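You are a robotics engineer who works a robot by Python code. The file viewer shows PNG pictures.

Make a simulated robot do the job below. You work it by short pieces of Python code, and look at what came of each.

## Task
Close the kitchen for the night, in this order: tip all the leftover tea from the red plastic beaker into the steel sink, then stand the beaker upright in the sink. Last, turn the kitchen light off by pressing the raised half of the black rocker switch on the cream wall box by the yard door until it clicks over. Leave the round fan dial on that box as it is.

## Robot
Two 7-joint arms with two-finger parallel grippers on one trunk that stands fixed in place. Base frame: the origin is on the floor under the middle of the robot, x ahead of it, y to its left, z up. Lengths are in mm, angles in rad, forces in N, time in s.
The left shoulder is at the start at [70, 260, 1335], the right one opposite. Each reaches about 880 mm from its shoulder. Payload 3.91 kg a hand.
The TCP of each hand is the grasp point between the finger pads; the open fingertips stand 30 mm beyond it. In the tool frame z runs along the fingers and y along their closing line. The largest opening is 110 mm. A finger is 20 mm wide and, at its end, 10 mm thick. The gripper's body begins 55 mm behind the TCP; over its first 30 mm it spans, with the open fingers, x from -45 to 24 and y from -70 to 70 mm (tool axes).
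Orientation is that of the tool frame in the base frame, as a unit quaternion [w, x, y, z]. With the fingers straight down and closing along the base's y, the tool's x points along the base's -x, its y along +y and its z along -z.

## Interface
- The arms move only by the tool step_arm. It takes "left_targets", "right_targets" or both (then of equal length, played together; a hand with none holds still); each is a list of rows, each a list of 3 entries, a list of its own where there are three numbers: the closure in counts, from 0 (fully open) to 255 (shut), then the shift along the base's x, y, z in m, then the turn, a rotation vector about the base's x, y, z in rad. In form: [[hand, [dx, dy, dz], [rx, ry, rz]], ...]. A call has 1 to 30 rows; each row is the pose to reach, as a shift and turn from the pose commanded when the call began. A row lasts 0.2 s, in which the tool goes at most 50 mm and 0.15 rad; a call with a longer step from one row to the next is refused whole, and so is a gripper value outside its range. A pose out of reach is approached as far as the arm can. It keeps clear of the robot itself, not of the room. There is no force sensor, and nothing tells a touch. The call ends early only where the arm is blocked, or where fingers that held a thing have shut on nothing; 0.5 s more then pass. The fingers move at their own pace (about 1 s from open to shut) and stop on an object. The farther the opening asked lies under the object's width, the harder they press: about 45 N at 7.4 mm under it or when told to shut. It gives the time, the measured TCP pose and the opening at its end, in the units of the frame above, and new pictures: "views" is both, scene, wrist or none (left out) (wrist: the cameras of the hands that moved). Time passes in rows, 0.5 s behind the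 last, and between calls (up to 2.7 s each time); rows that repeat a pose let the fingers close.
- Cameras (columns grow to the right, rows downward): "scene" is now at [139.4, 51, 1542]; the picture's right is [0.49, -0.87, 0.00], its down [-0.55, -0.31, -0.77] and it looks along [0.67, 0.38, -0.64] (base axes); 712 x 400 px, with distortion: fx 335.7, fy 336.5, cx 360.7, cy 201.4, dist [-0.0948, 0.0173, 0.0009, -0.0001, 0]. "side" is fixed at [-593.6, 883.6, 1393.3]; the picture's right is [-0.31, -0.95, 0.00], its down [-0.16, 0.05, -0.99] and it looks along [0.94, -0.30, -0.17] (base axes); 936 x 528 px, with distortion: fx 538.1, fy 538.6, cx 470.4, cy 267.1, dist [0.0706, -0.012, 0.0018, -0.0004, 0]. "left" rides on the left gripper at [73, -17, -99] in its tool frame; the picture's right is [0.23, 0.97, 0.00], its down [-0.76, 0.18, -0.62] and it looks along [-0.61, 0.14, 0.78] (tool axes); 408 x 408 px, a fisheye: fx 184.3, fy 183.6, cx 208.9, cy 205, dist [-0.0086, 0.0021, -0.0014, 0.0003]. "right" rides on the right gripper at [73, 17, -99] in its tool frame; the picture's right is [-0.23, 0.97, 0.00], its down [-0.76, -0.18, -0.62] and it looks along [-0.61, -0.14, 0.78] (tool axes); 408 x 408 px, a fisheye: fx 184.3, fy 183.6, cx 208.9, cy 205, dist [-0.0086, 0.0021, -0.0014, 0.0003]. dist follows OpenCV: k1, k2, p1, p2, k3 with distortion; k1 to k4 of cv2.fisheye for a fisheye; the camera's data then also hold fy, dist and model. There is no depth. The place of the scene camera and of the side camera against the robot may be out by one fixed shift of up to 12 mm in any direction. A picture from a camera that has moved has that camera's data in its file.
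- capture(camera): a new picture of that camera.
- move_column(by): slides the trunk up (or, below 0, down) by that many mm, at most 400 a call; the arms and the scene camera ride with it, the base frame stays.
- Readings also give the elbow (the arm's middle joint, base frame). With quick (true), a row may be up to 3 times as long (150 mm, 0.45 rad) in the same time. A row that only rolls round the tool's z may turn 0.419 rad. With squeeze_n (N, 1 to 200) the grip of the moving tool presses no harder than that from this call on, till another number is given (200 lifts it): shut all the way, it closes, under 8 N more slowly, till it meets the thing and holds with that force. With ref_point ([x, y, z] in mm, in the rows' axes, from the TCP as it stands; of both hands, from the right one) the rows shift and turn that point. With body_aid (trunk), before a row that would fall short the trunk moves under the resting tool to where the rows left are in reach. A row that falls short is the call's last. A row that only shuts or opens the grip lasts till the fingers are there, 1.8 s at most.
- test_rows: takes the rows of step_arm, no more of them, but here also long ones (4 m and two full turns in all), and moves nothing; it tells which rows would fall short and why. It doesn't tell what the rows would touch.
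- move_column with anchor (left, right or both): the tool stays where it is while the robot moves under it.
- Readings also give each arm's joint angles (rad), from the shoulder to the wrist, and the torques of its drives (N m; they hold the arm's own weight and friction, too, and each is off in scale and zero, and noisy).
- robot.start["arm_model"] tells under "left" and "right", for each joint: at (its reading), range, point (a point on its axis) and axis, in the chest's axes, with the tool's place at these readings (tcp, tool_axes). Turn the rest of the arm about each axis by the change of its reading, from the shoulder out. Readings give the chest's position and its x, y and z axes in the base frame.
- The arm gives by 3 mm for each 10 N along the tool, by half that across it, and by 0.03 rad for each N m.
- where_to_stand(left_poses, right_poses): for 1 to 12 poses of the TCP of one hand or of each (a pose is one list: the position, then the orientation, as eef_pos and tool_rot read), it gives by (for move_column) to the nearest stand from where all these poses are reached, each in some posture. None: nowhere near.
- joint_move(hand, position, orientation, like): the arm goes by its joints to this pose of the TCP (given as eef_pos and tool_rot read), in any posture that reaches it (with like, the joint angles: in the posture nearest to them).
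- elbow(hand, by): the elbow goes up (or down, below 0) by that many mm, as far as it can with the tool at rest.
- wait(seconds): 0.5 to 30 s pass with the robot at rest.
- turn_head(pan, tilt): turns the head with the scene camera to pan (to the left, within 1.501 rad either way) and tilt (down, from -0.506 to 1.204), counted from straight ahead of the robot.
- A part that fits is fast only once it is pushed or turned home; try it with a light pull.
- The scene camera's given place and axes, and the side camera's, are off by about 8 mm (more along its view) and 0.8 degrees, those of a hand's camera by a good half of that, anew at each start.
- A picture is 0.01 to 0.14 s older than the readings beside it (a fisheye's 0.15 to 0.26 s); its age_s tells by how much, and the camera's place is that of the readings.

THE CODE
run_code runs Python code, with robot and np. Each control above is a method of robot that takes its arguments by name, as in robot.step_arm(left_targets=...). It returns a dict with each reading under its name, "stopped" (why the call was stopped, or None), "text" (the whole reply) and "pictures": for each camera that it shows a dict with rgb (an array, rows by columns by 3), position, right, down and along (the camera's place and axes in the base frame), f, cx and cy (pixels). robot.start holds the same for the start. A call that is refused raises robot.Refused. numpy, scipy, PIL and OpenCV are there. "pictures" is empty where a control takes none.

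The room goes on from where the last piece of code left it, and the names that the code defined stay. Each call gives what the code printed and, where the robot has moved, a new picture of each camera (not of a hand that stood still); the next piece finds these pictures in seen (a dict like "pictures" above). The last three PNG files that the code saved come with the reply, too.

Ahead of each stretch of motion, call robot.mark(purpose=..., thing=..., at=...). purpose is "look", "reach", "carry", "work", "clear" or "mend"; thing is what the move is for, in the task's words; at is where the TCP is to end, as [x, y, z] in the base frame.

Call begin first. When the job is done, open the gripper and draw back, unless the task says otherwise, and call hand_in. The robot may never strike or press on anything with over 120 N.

Request:
begin()

```text
The code runs in /workdir/runs/start0.
time_s: 0.0
left_eef_pos: [340.7, 402.6, 1589.6]
left_tool_rot: [0.0, 0.001, 1.0, 0.0]
left_gripper_width: 109.8
left_joint angles: [2.843, -0.248, 2.272, 1.395, -1.187, 1.988, 1.159]
left_joint torques: [11.86, -1.73, -3.93, -5.52, 0.05, -0.05, -0.06]
left_elbow: [195.4, 189.7, 1685.8]
right_eef_pos: [315.1, 33.5, 1547.0]
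right_tool_rot: [0.0, 0.0, 1.0, -0.001]
right_gripper_width: 109.9
right_joint angles: [2.651, -0.063, -1.963, 1.237, 1.405, 2.005, -0.616]
right_joint torques: [13.27, 7.55, 3.15, -5.41, -0.11, -0.03, 0.06]
right_elbow: [257.5, -206.0, 1661.8]
trunk travel left (down, up): [-845.0, 95.0]
chest position: [-0.3, 1.3, 1334.8]
chest axes: [[1.0, 0.0004, -0.0001], [-0.0004, 1.0, -0.0001], [0.0001, 0.0001, 1.0]]
head pan, tilt: [0.517, 0.689]
at 0 s; pictures: scene, right, left, side
```

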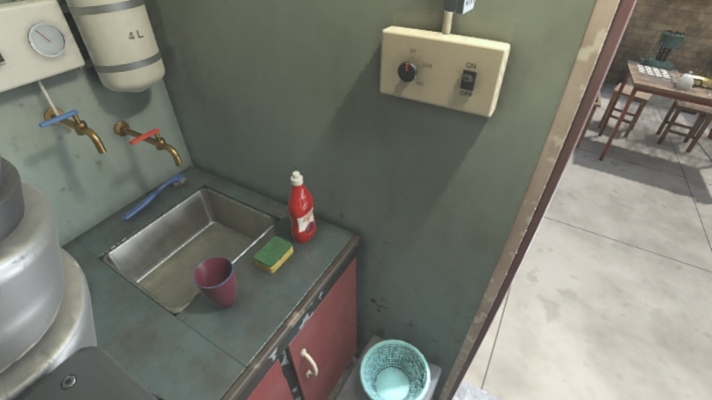

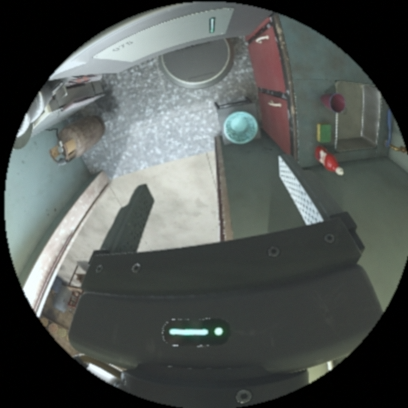

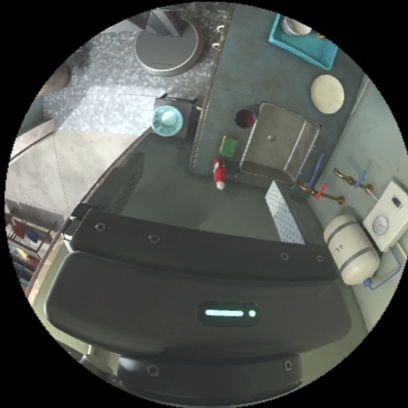

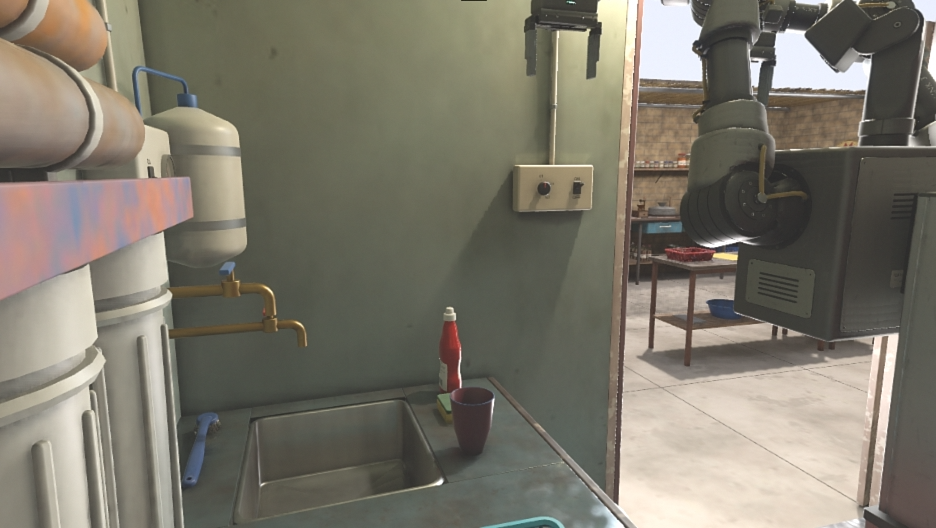

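```python
import cv2, json
from PIL import Image
print(robot.start.keys())
P=robot.start['pictures']
for k,v in P.items():
    print(k,{a:(b if a!='rgb' else b.shape) for a,b in v.items()})
print(robot.start['arm_model'])
def crop(img,box,s,name):
    im=Image.fromarray(img).crop(box); im=im.resize((int(im.width*s),int(im.height*s)),Image.BICUBIC); im.save(name)
crop(P['scene']['rgb'],(60,120,400,380),4,'a.png')
crop(P['side']['rgb'],(160,260,660,528),3,'b.png')
crop(P['left']['rgb'],(130,0,408,270),4,'c.png')
```

```text
dict_keys(['stopped', 'text', 'time_s', 'left_eef_pos', 'left_tool_rot', 'left_gripper_width', 'left_joint angles', 'left_joint torques', 'left_elbow', 'right_eef_pos', 'right_tool_rot', 'right_gripper_width', 'right_joint angles', 'right_joint torques', 'right_elbow', 'trunk travel left (down, up)', 'chest position', 'chest axes', 'head pan, tilt', 'pictures', 'arm_model'])
scene {'position': array([ 139.4,   51. , 1542. ]), 'right': array([ 0.495 , -0.8689,  0.    ]), 'down': array([-0.5526, -0.3148, -0.7717]), 'along': array([ 0.6705,  0.382 , -0.636 ]), 'f': 335.7, 'cx': 360.7, 'cy': 201.4, 'fy': 336.5, 'dist': array([-0.0948,  0.0173,  0.0009, -0.0001,  0.    ]), 'model': 'radial', 'age_s': 0.12, 'rgb': (400, 712, 3)}
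right {'position': array([ 241. ,   49.1, 1646.3]), 'right': array([2.270e-01, 9.739e-01, 7.000e-04]), 'down': array([ 0.7617, -0.1781,  0.623 ]), 'along': array([ 0.6069, -0.1408, -0.7823]), 'f': 184.3, 'cx': 208.9, 'cy': 205.0, 'fy': 183.6, 'dist': array([-0.0086,  0.0021, -0.0014,  0.0003]), 'model': 'fisheye', 'age_s': 0.225, 'rgb': (408, 408, 3)}
left {'position': array([ 266.3,  387. , 1687.3]), 'right': array([-0.2285,  0.9735,  0.0015]), 'down': array([0.7604, 0.1776, 0.6247]), 'along': array([ 0.6079,  0.1439, -0.7809]), 'f': 184.3, 'cx': 208.9, 'cy': 205.0, 'fy': 183.6, 'dist': array([-0.0086,  0.0021, -0.0014,  0.0003]), 'model': 'fisheye', 'age_s': 0.224, 'rgb': (408, 408, 3)}
side {'position': array([-593.6,  883.6, 1393.3]), 'right': array([-0.3084, -0.9513,  0.    ]), 'down': array([-0.1596,  0.0517, -0.9858]), 'along': array([ 0.9378, -0.304 , -0.1677]), 'f': 538.1, 'cx': 470.4, 'cy': 267.1, 'fy': 538.6, 'dist': array([ 0.0706, -0.012 ,  0.0018, -0.0004,  0.    ]), 'model': 'radial', 'age_s': 0.12, 'rgb': (528, 936, 3)}
{'left': {'at': [2.84384, -0.24801, 2.27294, 1.39417, -1.18647, 1.98793, 1.15872], 'range': [[-1.15192, 2.96706], [-0.40143, 2.56563], [-2.56563, 2.56563], [0.03491, 2.51327], [-1.46608, 1.46608], [-2.00713, 2.00713], [-3.00197, 3.00197]], 'point': [[69.8, 187.7, 0.1], [69.8, 260.0, 0.1], [102.1, 232.2, 105.3], [198.3, 190.1, 350.5], [368.5, 337.6, 414.3], [340.1, 402.6, 445.7], [340.1, 402.6, 390.7]], 'axis': [[0.0, -1.0, -0.0001], [-0.956, 0.0, 0.2932], [-0.2843, 0.2455, -0.9268], [-0.6834, 0.6261, 0.3755], [-0.1617, 0.3717, -0.9142], [-0.9162, -0.4007, -0.0008], [-0.0006, -0.0005, 1.0]], 'slides': [False, False, False, False, False, False, False], 'tcp': [340.2, 402.7, 255.7], 'tool_axes': [[-1.0, -0.0002, -0.0006], [-0.0002, 1.0, 0.0005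], [0.0006, 0.0005, -1.0]]}, 'right': {'at': [2.65028, -0.06213, -1.96315, 1.23761, 1.40499, 2.00503, -0.61575], 'range': [[-1.15192, 2.96706], [-0.40143, 2.56563], [-2.56563, 2.56563], [0.03491, 2.51327], [-1.46608, 1.46608], [-2.00713, 2.00713], [-3.00197, 3.00197]], 'point': [[69.8, -187.9, 0.1], [69.8, -260.3, 0.1], [123.3, -253.2, 100.0], [257.6, -208.2, 325.9], [372.0, -8.8, 370.2], [314.6, 31.8, 402.9], [314.6, 31.8, 347.9]], 'axis': [[0.0, -1.0, -0.0001], [0.8818, 0.0, -0.4717], [0.4708, 0.0619, 0.8801], [-0.826, 0.3816, 0.4149], [0.3434, -0.2431, 0.9072], [-0.5773, -0.8165, -0.0003], [0.0001, 0.0003, -1.0]], 'slides': [False, False, False, False, False, False, False], 'tcp': [314.6, 31.8, 212.9], 'tool_axes': [[-1.0, -0.0003, -0.0001], [-0.0003, 1.0, 0.0003], [0.0001, 0.0003, -1.0]]}}
at 0 s; pictures: a.png, b.png, c.png
```

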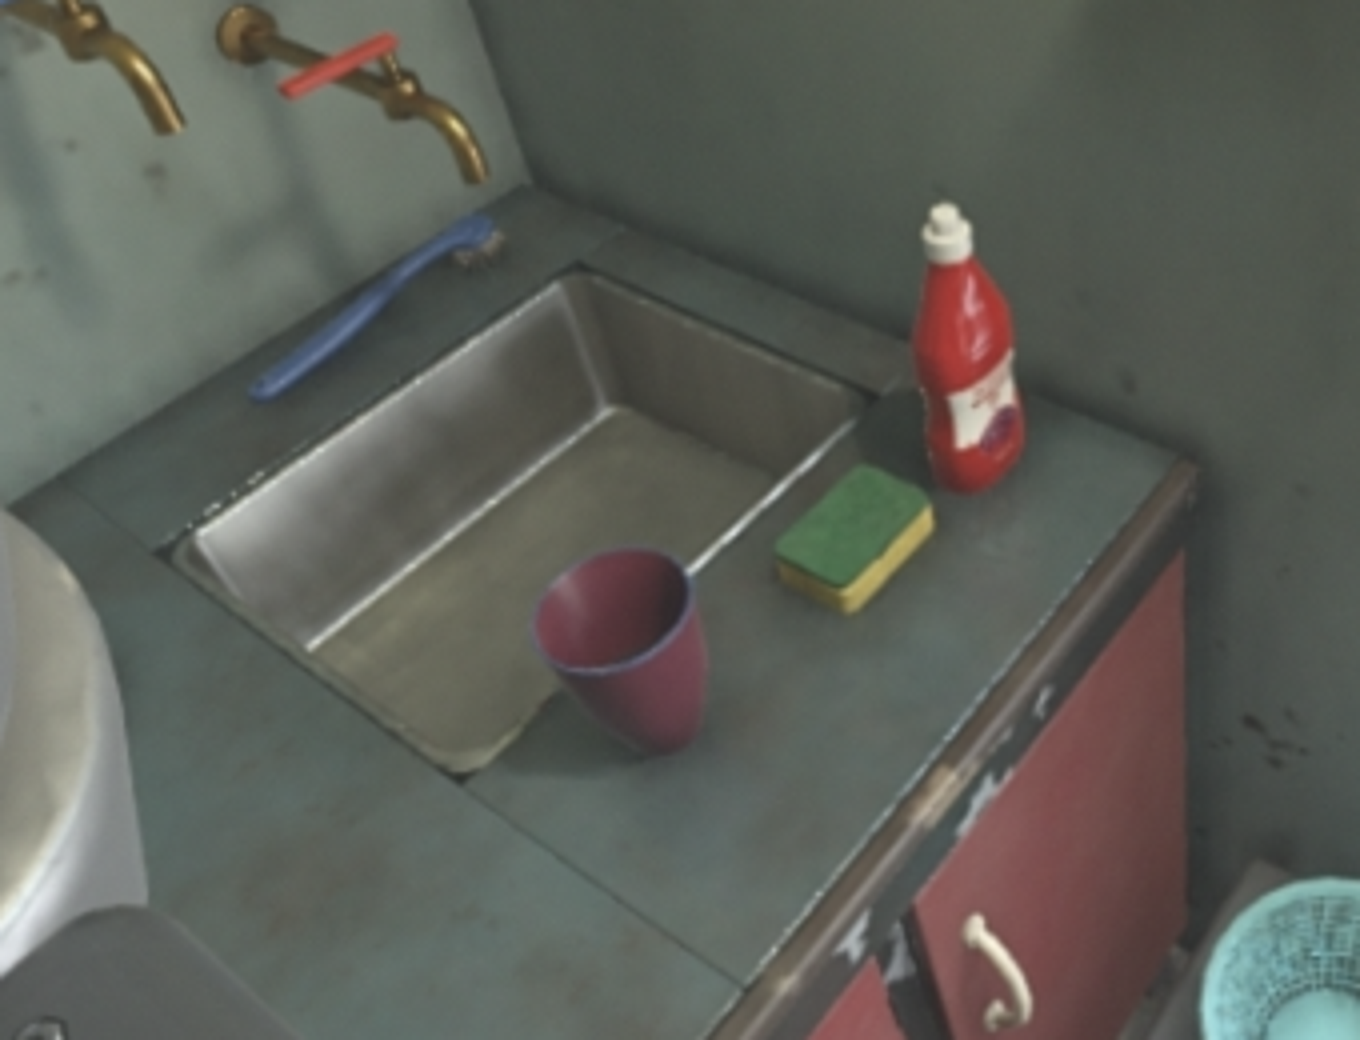

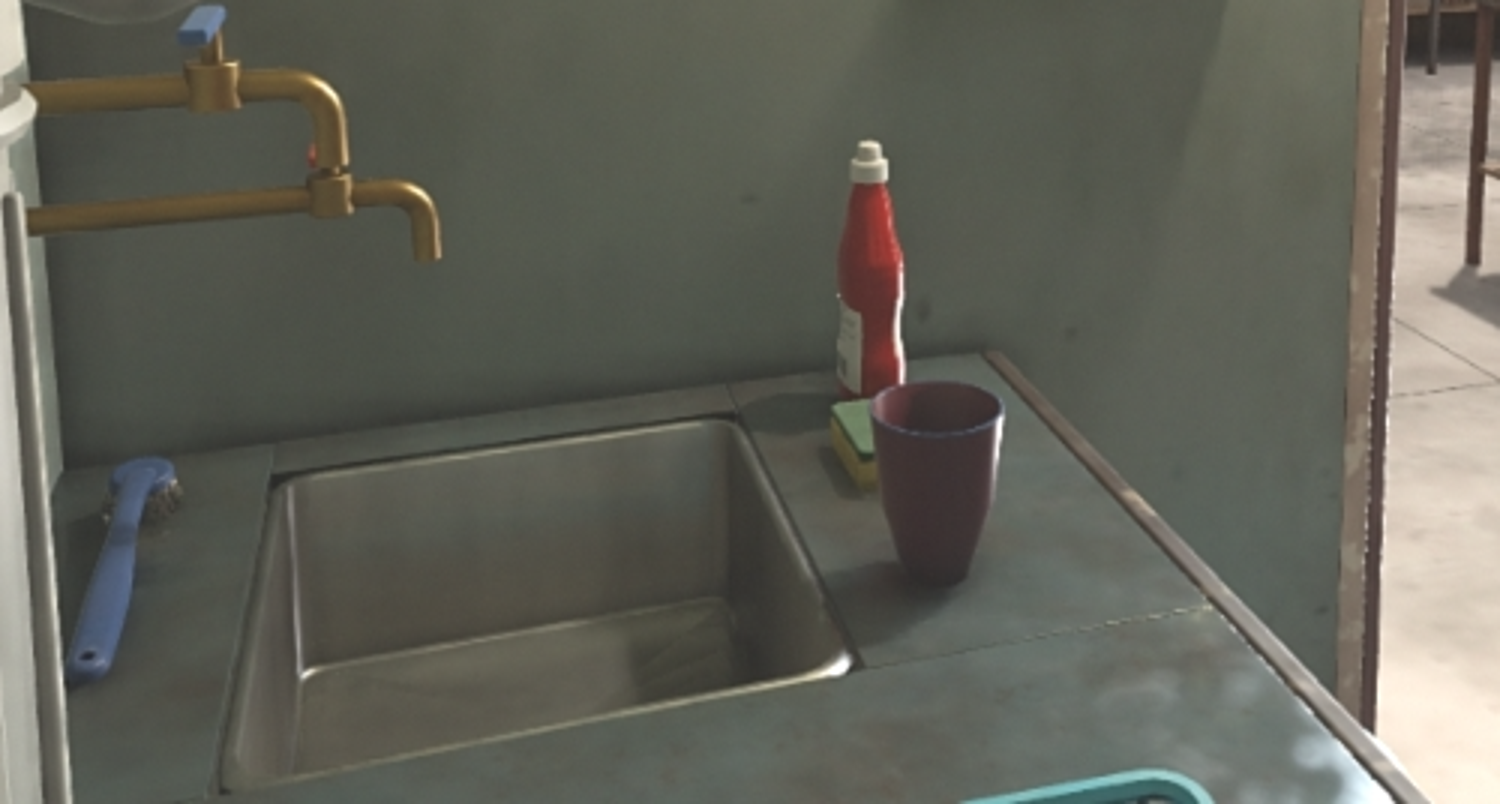

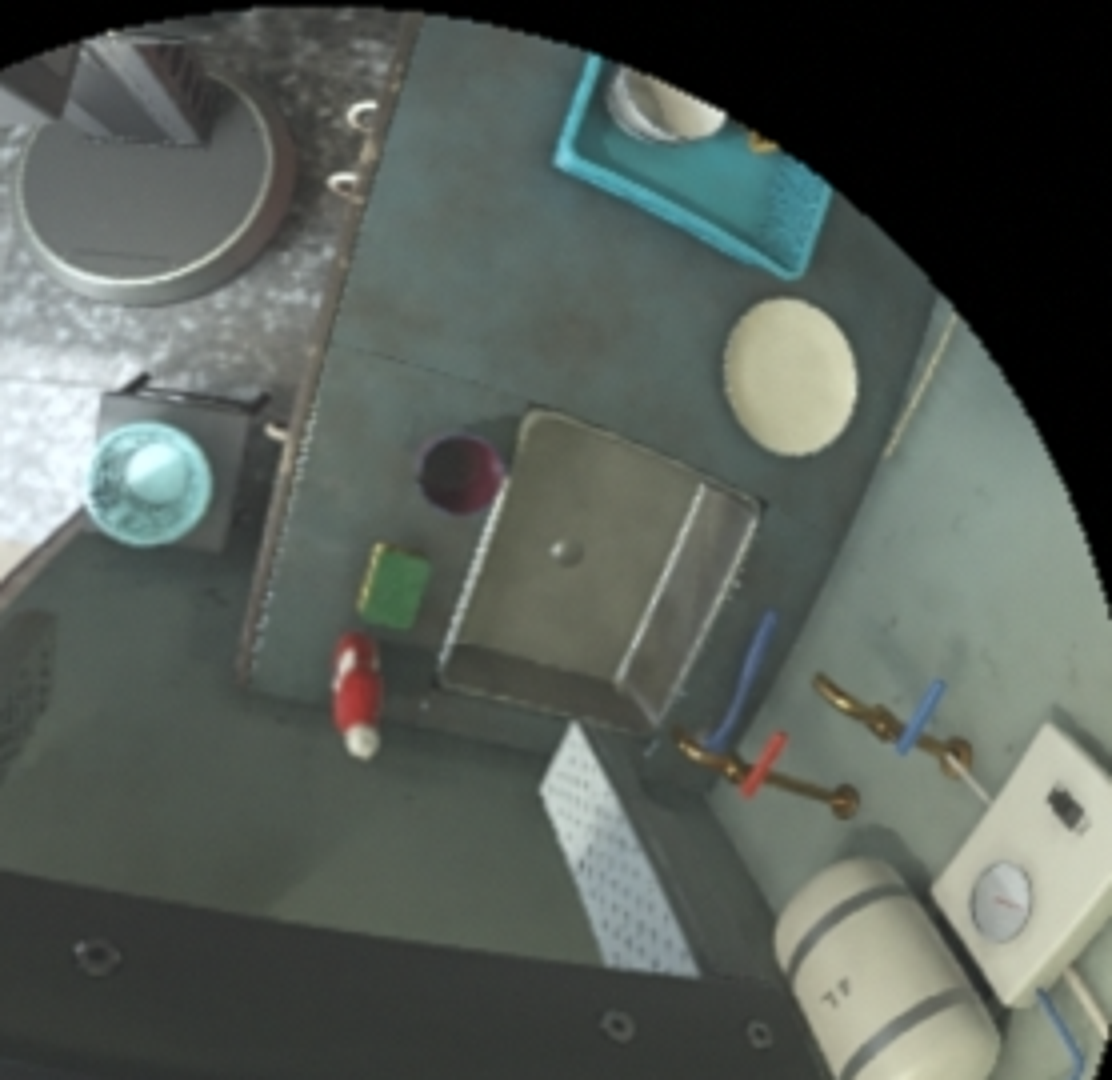

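```python
from scipy.spatial.transform import Rotation as Rot
from scipy.optimize import least_squares
def Kof(c): return np.array([[c['f'],0,c['cx']],[0,c.get('fy',c['f']),c['cy']],[0,0,1.]])
def Rof(c): 
    R=np.stack([c['right'],c['down'],c['along']],1); u,s,v=np.linalg.svd(R); return u@v
def ray(c,uv):
    p=np.array(uv,float).reshape(-1,1,2)
    if c['model']=='fisheye':
        x=(p[:,0,0]-c['cx'])/c['f']; y=(p[:,0,1]-c['cy'])/c['fy']; td=np.hypot(x,y); t=td.copy(); k=c['dist']
        for _ in range(20): t=td/(1+k[0]*t**2+k[1]*t**4+k[2]*t**6+k[3]*t**8)
        d=np.stack([np.sin(t)*x/td,np.sin(t)*y/td,np.cos(t)],1)
    else:
        n=cv2.undistortPointsIter(p,Kof(c),np.array(c['dist'],float),None,None,(3,100,1e-9))[:,0]
        d=np.c_[n,np.ones(len(n))]; d/=np.linalg.norm(d,axis=1)[:,None]
    d=d@Rof(c).T
    return d[0] if np.ndim(uv)==1 else d
def proj(c,X):
    Xc=(np.atleast_2d(np.array(X,float))-c['position'])@Rof(c)
    if c['model']=='fisheye':
        r=np.hypot(Xc[:,0],Xc[:,1]); t=np.arctan2(r,Xc[:,2]); k=c['dist']
        td=t*(1+k[0]*t**2+k[1]*t**4+k[2]*t**6+k[3]*t**8)
        o=np.stack([c['cx']+c['f']*td*Xc[:,0]/r,c['cy']+c['fy']*td*Xc[:,1]/r],1)
    else:
        o=cv2.projectPoints(Xc.reshape(-1,1,3),np.zeros(3),np.zeros(3),Kof(c),np.array(c['dist'],float))[0][:,0]
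    return o[0] if np.ndim(X)==1 else o
def tri(obs):
    A=np.zeros((3,3));b=np.zeros(3)
    for c,uv in obs:
        d=ray(c,uv);M=np.eye(3)-np.outer(d,d);A+=M;b+=M@c['position']
    X=np.linalg.solve(A,b)
    return X,[round(float(np.linalg.norm(np.cross(X-c['position'],ray(c,uv)))),1) for c,uv in obs]
def onplane(c,uv,val,ax=2):
    d=ray(c,uv); return c['position']+d*(val-c['position'][ax])/d[ax]
def un(uv,o,s): return ((np.array(uv,float)+.5)/s-.5+np.array(o))
sc=lambda uv:un(uv,(60,120),4); sd=lambda uv:un(uv,(160,260),3); lf=lambda uv:un(uv,(130,0),4)
F={'nr':((462,779),(862,668),(530,403)),'fr':((878,396),(737,412),(436,686)),'fl':((580,262),(271,475),(655,735)),'nl':((155,552),(218,795),(765,503)),
'cap':((945,210),(868,145),(362,743)),'rim':((614,610),(937,408),(460,474)),'redtap':((477,180),(428,260),(680,737)),'bluetap':((172,130),(333,170),(820,680)),
'cornerR':((1180,457),(983,352),(252,688)),'wallcorner':((530,185),(62,472),(705,790)),'botfl':((610,410),(303,678),(622,683))}
np.set_printoptions(precision=3,suppress=True)
for k,(a,b,c) in F.items():
    o=[(P['scene'],sc(a)),(P['side'],sd(b)),(P['left'],lf(c))]
    print(k,*tri(o),tri(o[:2])[0],tri(o[1:])[0])
crop(P['scene']['rgb'],(370,10,530,130),8,'a.png')
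crop(P['side']['rgb'],(500,150,610,225),10,'b.png')
crop(P['right']['rgb'],(200,0,408,230),5,'c.png')
```

```text
nr [285.666 641.495 843.733] [4.3, 2.3, 4.9] [287.08  644.371 843.319] [285.094 640.394 840.967]
fr [669.419 642.443 848.532] [3.8, 2.0, 4.5] [674.111 644.19  847.445] [666.609 642.559 848.232]
fl [668.31  991.711 844.744] [9.0, 8.5, 13.6] [681.703 999.88  842.82 ] [659.743 990.86  846.004]
nl [284.744 993.053 840.902] [5.3, 4.5, 9.1] [285.321 997.964 842.603] [285.733 992.639 836.614]
cap [ 648.916  528.515 1069.719] [5.4, 7.5, 10.2] [ 658.659  533.018 1068.836] [ 644.585  529.361 1069.11 ]
rim [376.825 561.944 958.947] [2.2, 3.5, 5.0] [379.449 564.623 958.177] [375.84  561.749 958.111]
redtap [ 560.335  880.068 1036.81 ] [1.1, 1.5, 2.3] [ 559.742  881.117 1037.419] [ 561.597  880.021 1036.052]
bluetap [ 410.137  929.136 1142.769] [2.3, 3.5, 5.2] [ 412.436  932.02  1143.811] [ 409.02   929.085 1141.856]
cornerR [725.006 407.895 852.072] [4.0, 0.6, 3.6] [729.449 407.012 850.874] [720.585 409.248 853.266]
wallcorner [ 735.412 1140.079  840.417] [6.3, 10.0, 14.5] [ 744.29  1149.397  841.282] [ 732.195 1139.347  838.65 ]
botfl [650.711 982.628 693.63 ] [2.4, 0.9, 2.3] [649.441 983.361 694.549] [652.794 982.564 690.96 ]
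at 0 s; pictures: a.png, b.png, c.png
```

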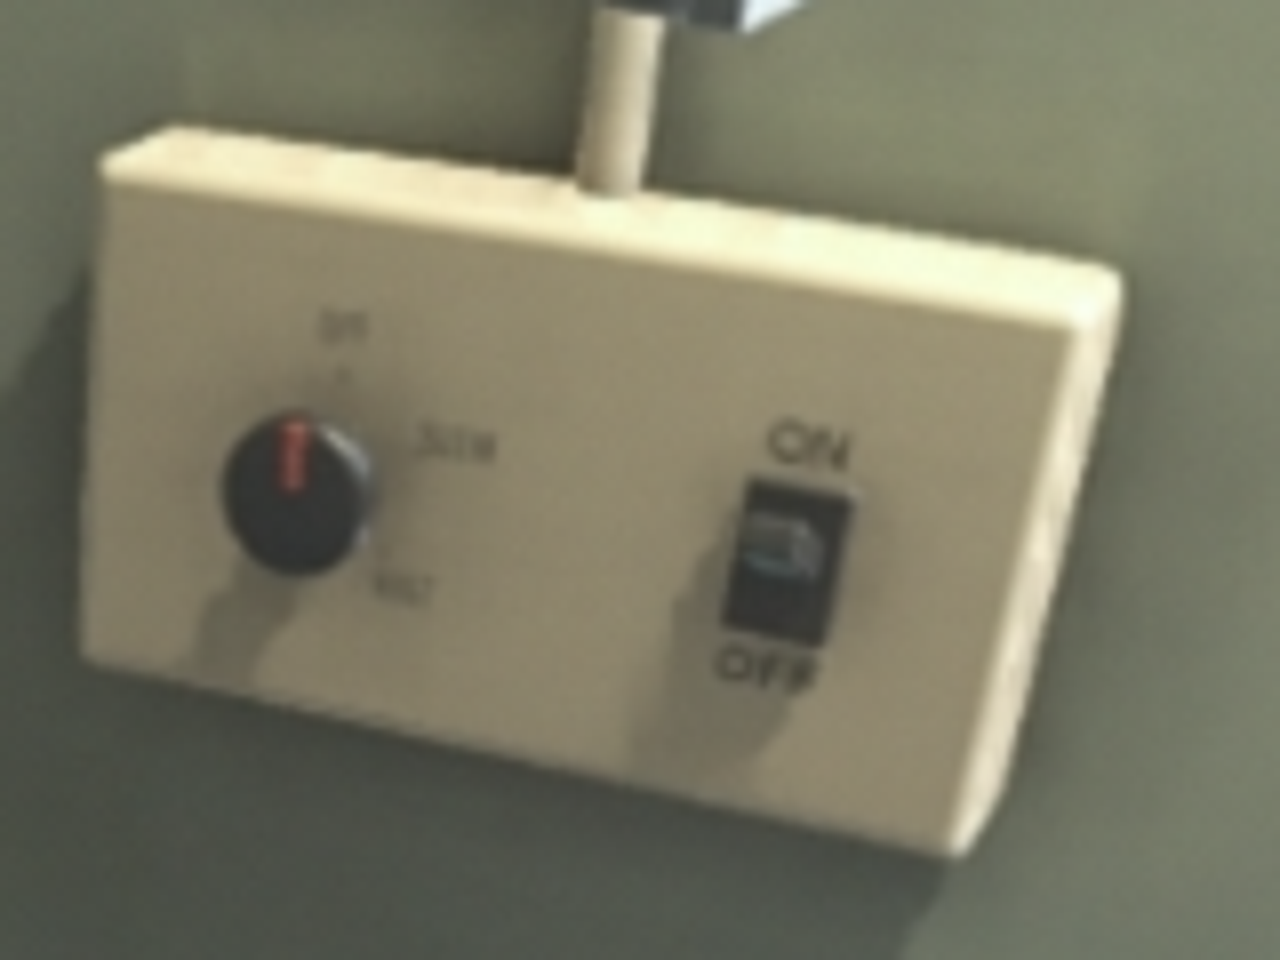

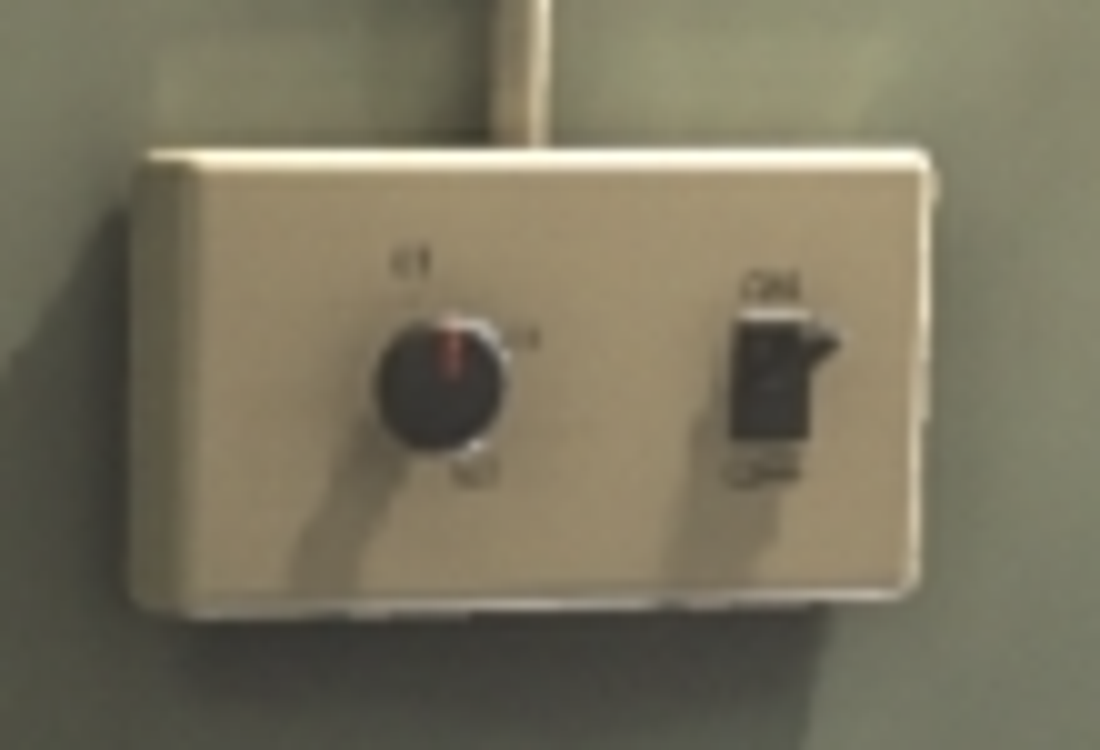

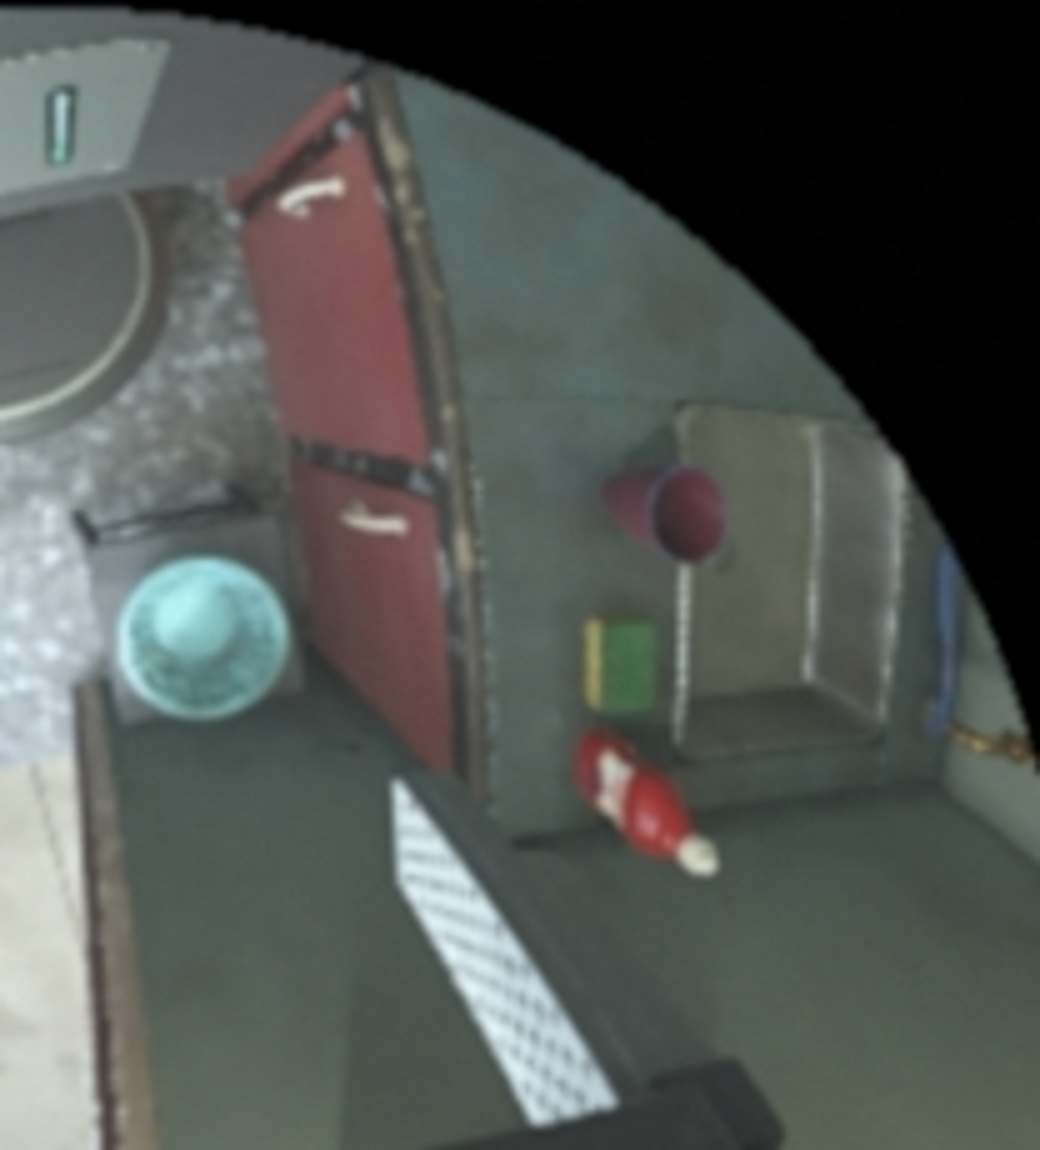

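```python
crop(P['side']['rgb'],(500,0,620,90),10,'a.png')
crop(P['side']['rgb'],(425,370,525,470),10,'b.png')
crop(P['scene']['rgb'],(180,245,255,320),13,'c.png')
print('drain',onplane(P['left'],lf((567,550)),693))
print('plate',onplane(P['left'],lf((790,375)),860),'rack',onplane(P['left'],lf((558,165)),930),onplane(P['left'],lf((798,277)),930))
```

```text
drain [473.064 804.213 693.   ]
plate [113.802 933.144 860.   ] rack [ 22.221 566.23  930.   ] [ 12.084 855.539 930.   ]
at 0 s; pictures: a.png, b.png, c.png
```

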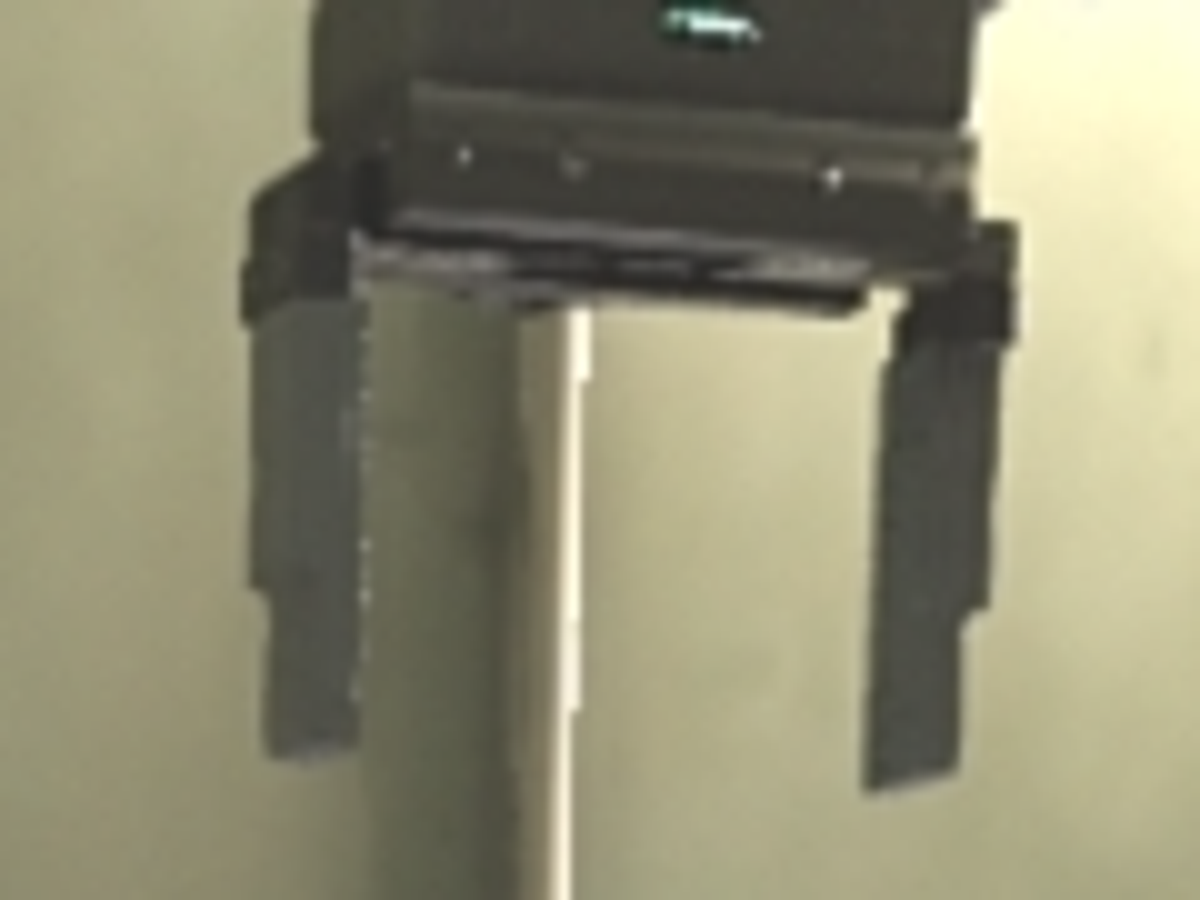

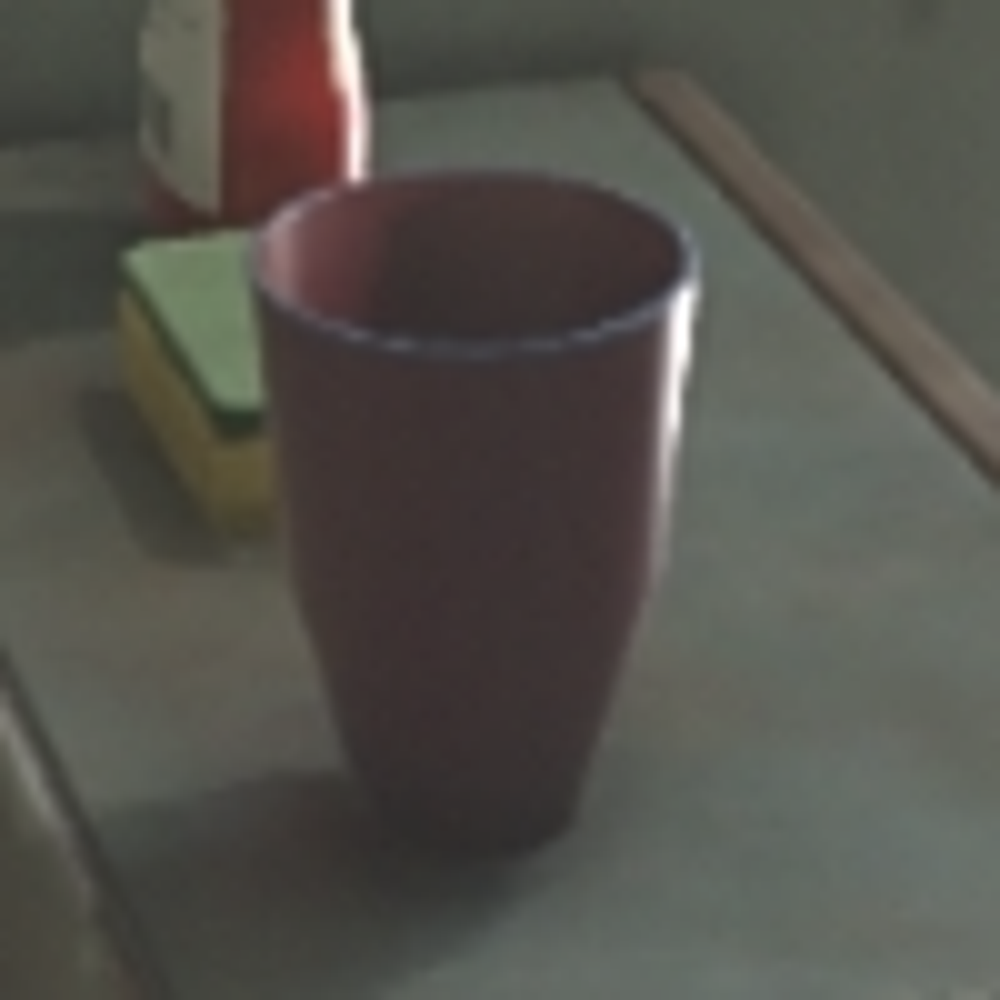

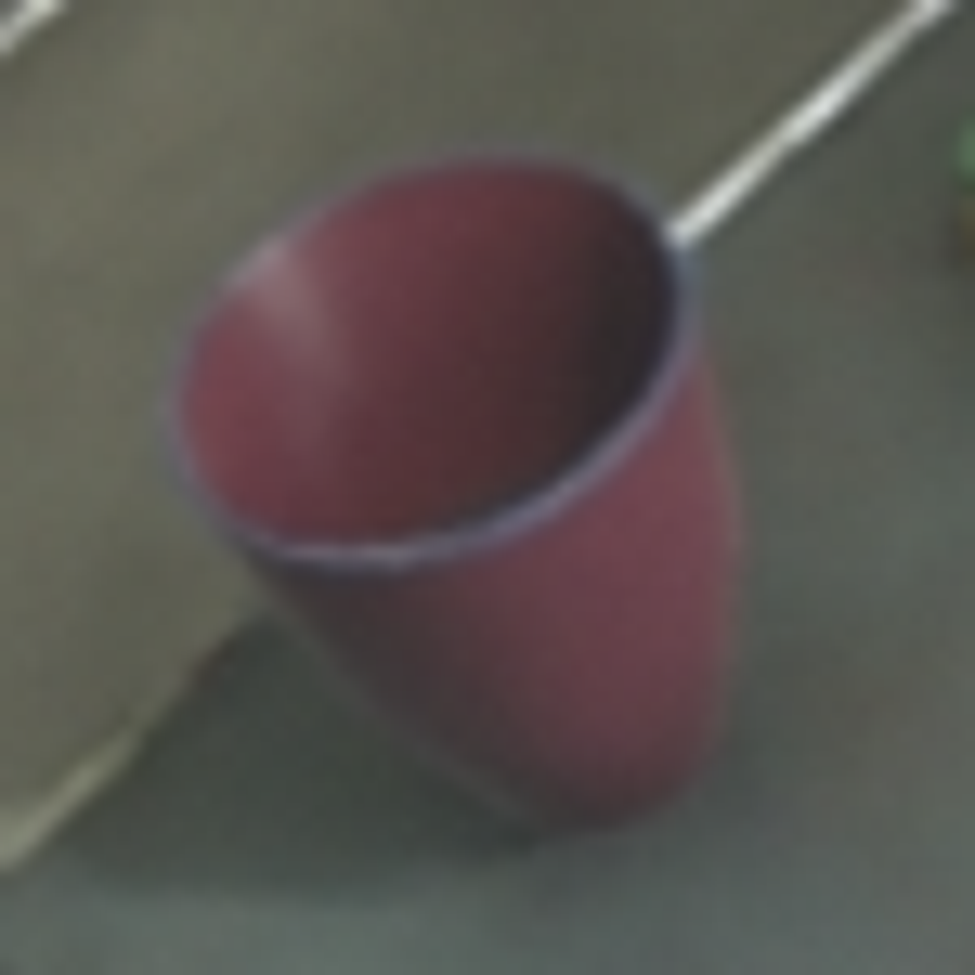

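```python
rt=lambda uv:un(uv,(200,0),5); sc2=lambda uv:un(uv,(370,10),8); sd2=lambda uv:un(uv,(500,150),10)
OB={}
for k,(a,b,c) in F.items(): OB[k]={'scene':sc(a),'side':sd(b),'left':lf(c)}
del OB['cornerR']
for k,uv in dict(nr=(680,402),fr=(678,760),fl=(885,738),cap=(703,858),rim=(688,513),redtap=(952,733),wallcorner=(937,787),botfl=(808,680)).items(): OB[k]['right']=rt(uv)
for k,(a,b) in dict(bTL=((103,170),(195,163)),bTR=((1078,322),(925,163)),bBL=((83,658),(187,612)),bBR=((955,855),(915,592)),dial=((292,495),(450,385)),
   sTL=((750,480),(733,320)),sTR=((853,497),(808,320)),sBL=((722,630),(731,440)),sBR=((826,648),(808,438))).items(): OB[k]={'scene':sc2(a),'side':sd2(b)}
OB['basket']={'scene':(395,373),'left':lf((149,483)),'right':rt((204,638))}
KN=[('side',un((312,757),(500,0),10),np.array([340.7,462.6,1559.6])),('side',un((911,783),(500,0),10),np.array([340.7,342.6,1559.6]))]
print([proj(P[c],X)-uv for c,uv,X in KN])
cams=['scene','side','left','right']
def corr(c,d):
    c=dict(c);R=Rof(c);c['position']=c['position']+R@d[:3];R=R@Rot.from_rotvec(d[3:]).as_matrix()
    c['right'],c['down'],c['along']=R.T;return c
keys=list(OB)
X0=np.array([tri([(P[c],uv) for c,uv in OB[k].items()])[0] for k in keys])
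sig={'scene':[7,7,9,.009,.009,.009],'side':[7,7,9,.009,.009,.009],'left':[3,3,3,.005,.005,.005],'right':[3,3,3,.005,.005,.005]}
def res(x):
    C={c:corr(P[c],x[6*i:6*i+6]*sig[c]) for i,c in enumerate(cams)};X=dict(zip(keys,x[24:].reshape(-1,3)));r=[x[:24]]
    for k in keys:
        for c,uv in OB[k].items(): r.append((proj(C[c],X[k])-uv)/0.6)
    for c,uv,Y in KN: r.append((proj(C[c],Y)-uv)/0.8)
    z=np.array([X[k][2] for k in('nr','fr','fl','nl','wallcorner')]);r.append((z-z.mean())/1)
    z=np.array([X[k][0] for k in('bTL','bTR','bBL','bBR')]);r.append((z-z.mean())/2)
    return np.concatenate(r)
s=least_squares(res,np.r_[np.zeros(24),X0.ravel()],loss='soft_l1')
D={c:s.x[6*i:6*i+6]*sig[c] for i,c in enumerate(cams)};print(D,s.cost)
XX=dict(zip(keys,s.x[24:].reshape(-1,3)))
for k in keys: print(k,XX[k])
C0={c:corr(P[c],D[c]) for c in cams}
# beaker profile from side
cs=C0['side'];bc=XX['rim']
for l,r_ in [((251,265),(702,265)),((275,450),(677,450)),((293,580),(657,580)),((372,810),(578,810))]:
    d1=ray(cs,un(l,(425,370),10));d2=ray(cs,un(r_,(425,370),10));dm=(d1+d2)/2
    t=np.linalg.norm((bc-cs['position'])[:2])/np.linalg.norm(dm[:2]);print(cs['position']+t*dm,'dia',t*np.linalg.norm(d1-d2))
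```

```text
[array([2.036, 5.849]), array([1.255, 6.276])]
{'scene': array([-0.858,  6.431, -5.859, -0.002,  0.001,  0.001]), 'side': array([ 1.56 ,  0.549,  3.438, -0.008,  0.001,  0.005]), 'left': array([ 1.318,  0.114, -1.703, -0.001,  0.004,  0.   ]), 'right': array([ 0.77 ,  1.471,  1.936, -0.005, -0.005, -0.   ])} 30.91622295086758
nr [280.045 644.237 838.088]
fr [669.14  644.503 838.654]
fl [671.689 997.965 838.725]
nl [279.028 996.216 839.014]
cap [ 652.851  531.363 1059.915]
rim [373.219 564.625 951.387]
redtap [ 554.402  879.91  1032.538]
bluetap [ 405.425  929.37  1139.865]
wallcorner [ 737.529 1146.648  837.979]
botfl [644.053 983.01  688.471]
bTL [ 703.052  328.127 1404.344]
bTR [ 702.82   117.872 1403.142]
bBL [ 703.184  329.025 1291.148]
bBR [ 702.754  116.937 1290.841]
dial [ 678.214  267.571 1348.803]
sTL [ 699.842  174.886 1362.744]
sTR [ 699.44   153.204 1363.075]
sBL [ 698.389  174.98  1331.105]
sBR [ 698.214  152.454 1331.707]
basket [582.643 177.838 453.039]
[373.309 564.899 951.12 ] dia 89.77121196630155
[373.386 565.132 912.285] dia 80.42102633309564
[373.48  565.421 884.794] dia 73.07119737129153
[373.538 565.597 835.747] dia 41.601916789558956
at 0 s; pictures: none, as the robot has not moved
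```

```python
AM=robot.start['arm_model']
def fk(h,q,cz,full=False):
    m=AM[h];R=np.eye(3);t=np.zeros(3);pts=[]
    for i in range(7):
        a=np.array(m['axis'][i]);a=a/np.linalg.norm(a);p=np.array(m['point'][i])
        pts.append(R@p+t)
        Ri=cv2.Rodrigues(a*(q[i]-m['at'][i]))[0]
        t=R@(p-Ri@p)+t;R=R@Ri
    o=np.array([0,0.5,cz])
    pos=R@np.array(m['tcp'])+t+o;Rt=R@np.array(m['tool_axes']).T
    return (pos,Rt,np.array(pts)+o) if full else (pos,Rt)
def ik(h,p,R,cz,q0,w=0.3):
    lo,hi=np.array(AM[h]['range']).T
    def r(q):
        a,b=fk(h,q,cz);return np.r_[(a-p),300*cv2.Rodrigues(b@R.T)[0].ravel(),w*(q-q0)]
    s=least_squares(r,np.clip(q0,lo+.02,hi-.02),bounds=(lo+.01,hi-.01),max_nfev=60);return s.x,np.linalg.norm(s.fun[:6])
def toolR(psi,al,top=True):
    psi,al=np.radians([psi,al]);z=np.array([np.cos(al)*np.cos(psi),np.cos(al)*np.sin(psi),-np.sin(al)])
    x=np.array([np.sin(al)*np.cos(psi),np.sin(al)*np.sin(psi),np.cos(al)])*(1 if top else -1)
    return np.stack([x,np.cross(z,x),z],1)
def quat(R): q=Rot.from_matrix(R).as_quat();return [float(q[3]),*map(float,q[:3])]
def Rq(q): return Rot.from_quat([*q[1:],q[0]]).as_matrix()
print(fk('left',np.zeros(7),0,True))
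rng=np.random.default_rng(0);lo,hi=np.array(AM['left']['range']).T
for cz in (1250,1100):
  for name,p0 in (('grasp',np.array([373,565,913.])),('place',np.array([540,860,763.]))):
    for top in (True,False):
        R=toolR(45,42,top);p=p0-15*R[:,2];sol=[]
        for i in range(14):
            q,e=ik('left',p,R,cz,rng.uniform(lo,hi),0.05)
            if e<1: sol.append(q)
        print(cz,name,top)
        for q in sorted(sol,key=lambda q:q[1])[::2]: print('   ',q.round(2),fk('left',q,cz,True)[2][3].round())
```

```text
(array([  69.949,  260.807, -877.91 ]), array([[-1., -0.,  0.],
       [-0.,  1.,  0.],
       [-0.,  0., -1.]]), array([[  69.8  ,  188.2  ,    0.1  ],
       [  69.798,  260.5  ,    0.114],
       [  69.782,  260.587, -113.39 ],
       [ 100.834,  260.668, -378.316],
       [  69.841,  260.72 , -610.338],
       [  69.897,  260.786, -687.91 ],
       [  69.915,  260.754, -742.91 ]]))
1250 grasp True
    [-0.02  1.31 -0.29  2.3  -1.46 -1.23 -0.08] [  98.  624. 1145.]
    [-0.01  1.32 -0.3   2.3  -1.45 -1.23 -0.08] [  98.  625. 1146.]
    [ 1.18  1.46 -1.73  2.3  -1.11 -1.23 -0.07] [ 133.  634. 1218.]
    [-1.12  2.45 -0.37  2.31  0.1  -1.23 -0.02] [ 340.  509. 1348.]
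1250 grasp False
    [-0.26  0.43  0.25  2.3   0.82 -1.45 -0.05] [ 10. 424. 913.]
1250 place True
1250 place False
1100 grasp True
    [ 2.58  0.5   2.5   2.5  -0.   -0.93 -0.01] [ 263.  457. 1361.]
    [ 2.58  0.5   2.5   2.5  -0.   -0.93 -0.01] [ 263.  457. 1361.]
    [-0.49  2.56 -0.54  2.5  -0.23 -0.93  0.08] [ 239.  483. 1358.]
    [-0.49  2.56 -0.54  2.5  -0.23 -0.93  0.08] [ 239.  483. 1358.]
1100 grasp False
1100 place True
    [ 0.95  0.48  1.26  0.9   0.4  -0.85  2.03] [337. 461. 921.]
    [ 1.52  0.66  2.26  0.88  0.48 -0.29  0.68] [ 354.  510. 1067.]
    [ 0.52  1.13 -0.3   0.86 -0.56 -0.47 -1.79] [181. 598. 967.]
    [ 0.58  1.17 -0.47  0.86 -0.55 -0.42 -1.67] [182. 603. 980.]
    [ 1.38  1.25 -2.    0.91 -0.33 -0.16 -0.97] [ 210.  611. 1060.]
    [ 1.3   1.26 -1.84  0.9  -0.36 -0.18 -1.04] [ 206.  612. 1053.]
1100 place False
    [ 1.31  0.53  1.82  0.86  0.57 -0.52 -1.94] [ 367.  479. 1012.]
    [ 0.67  0.57  0.92  0.94 -0.01 -0.95 -0.33] [275. 485. 873.]
    [ 1.64  0.76  2.56  0.91  0.36 -0.18 -2.8 ] [ 333.  534. 1093.]
    [ 0.45  0.9   0.34  0.87 -0.51 -0.73  0.77] [195. 562. 907.]
    [ 0.48  1.07 -0.11  0.86 -0.57 -0.54  1.21] [182. 591. 951.]
at 0 s; pictures: none, as the robot has not moved
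```

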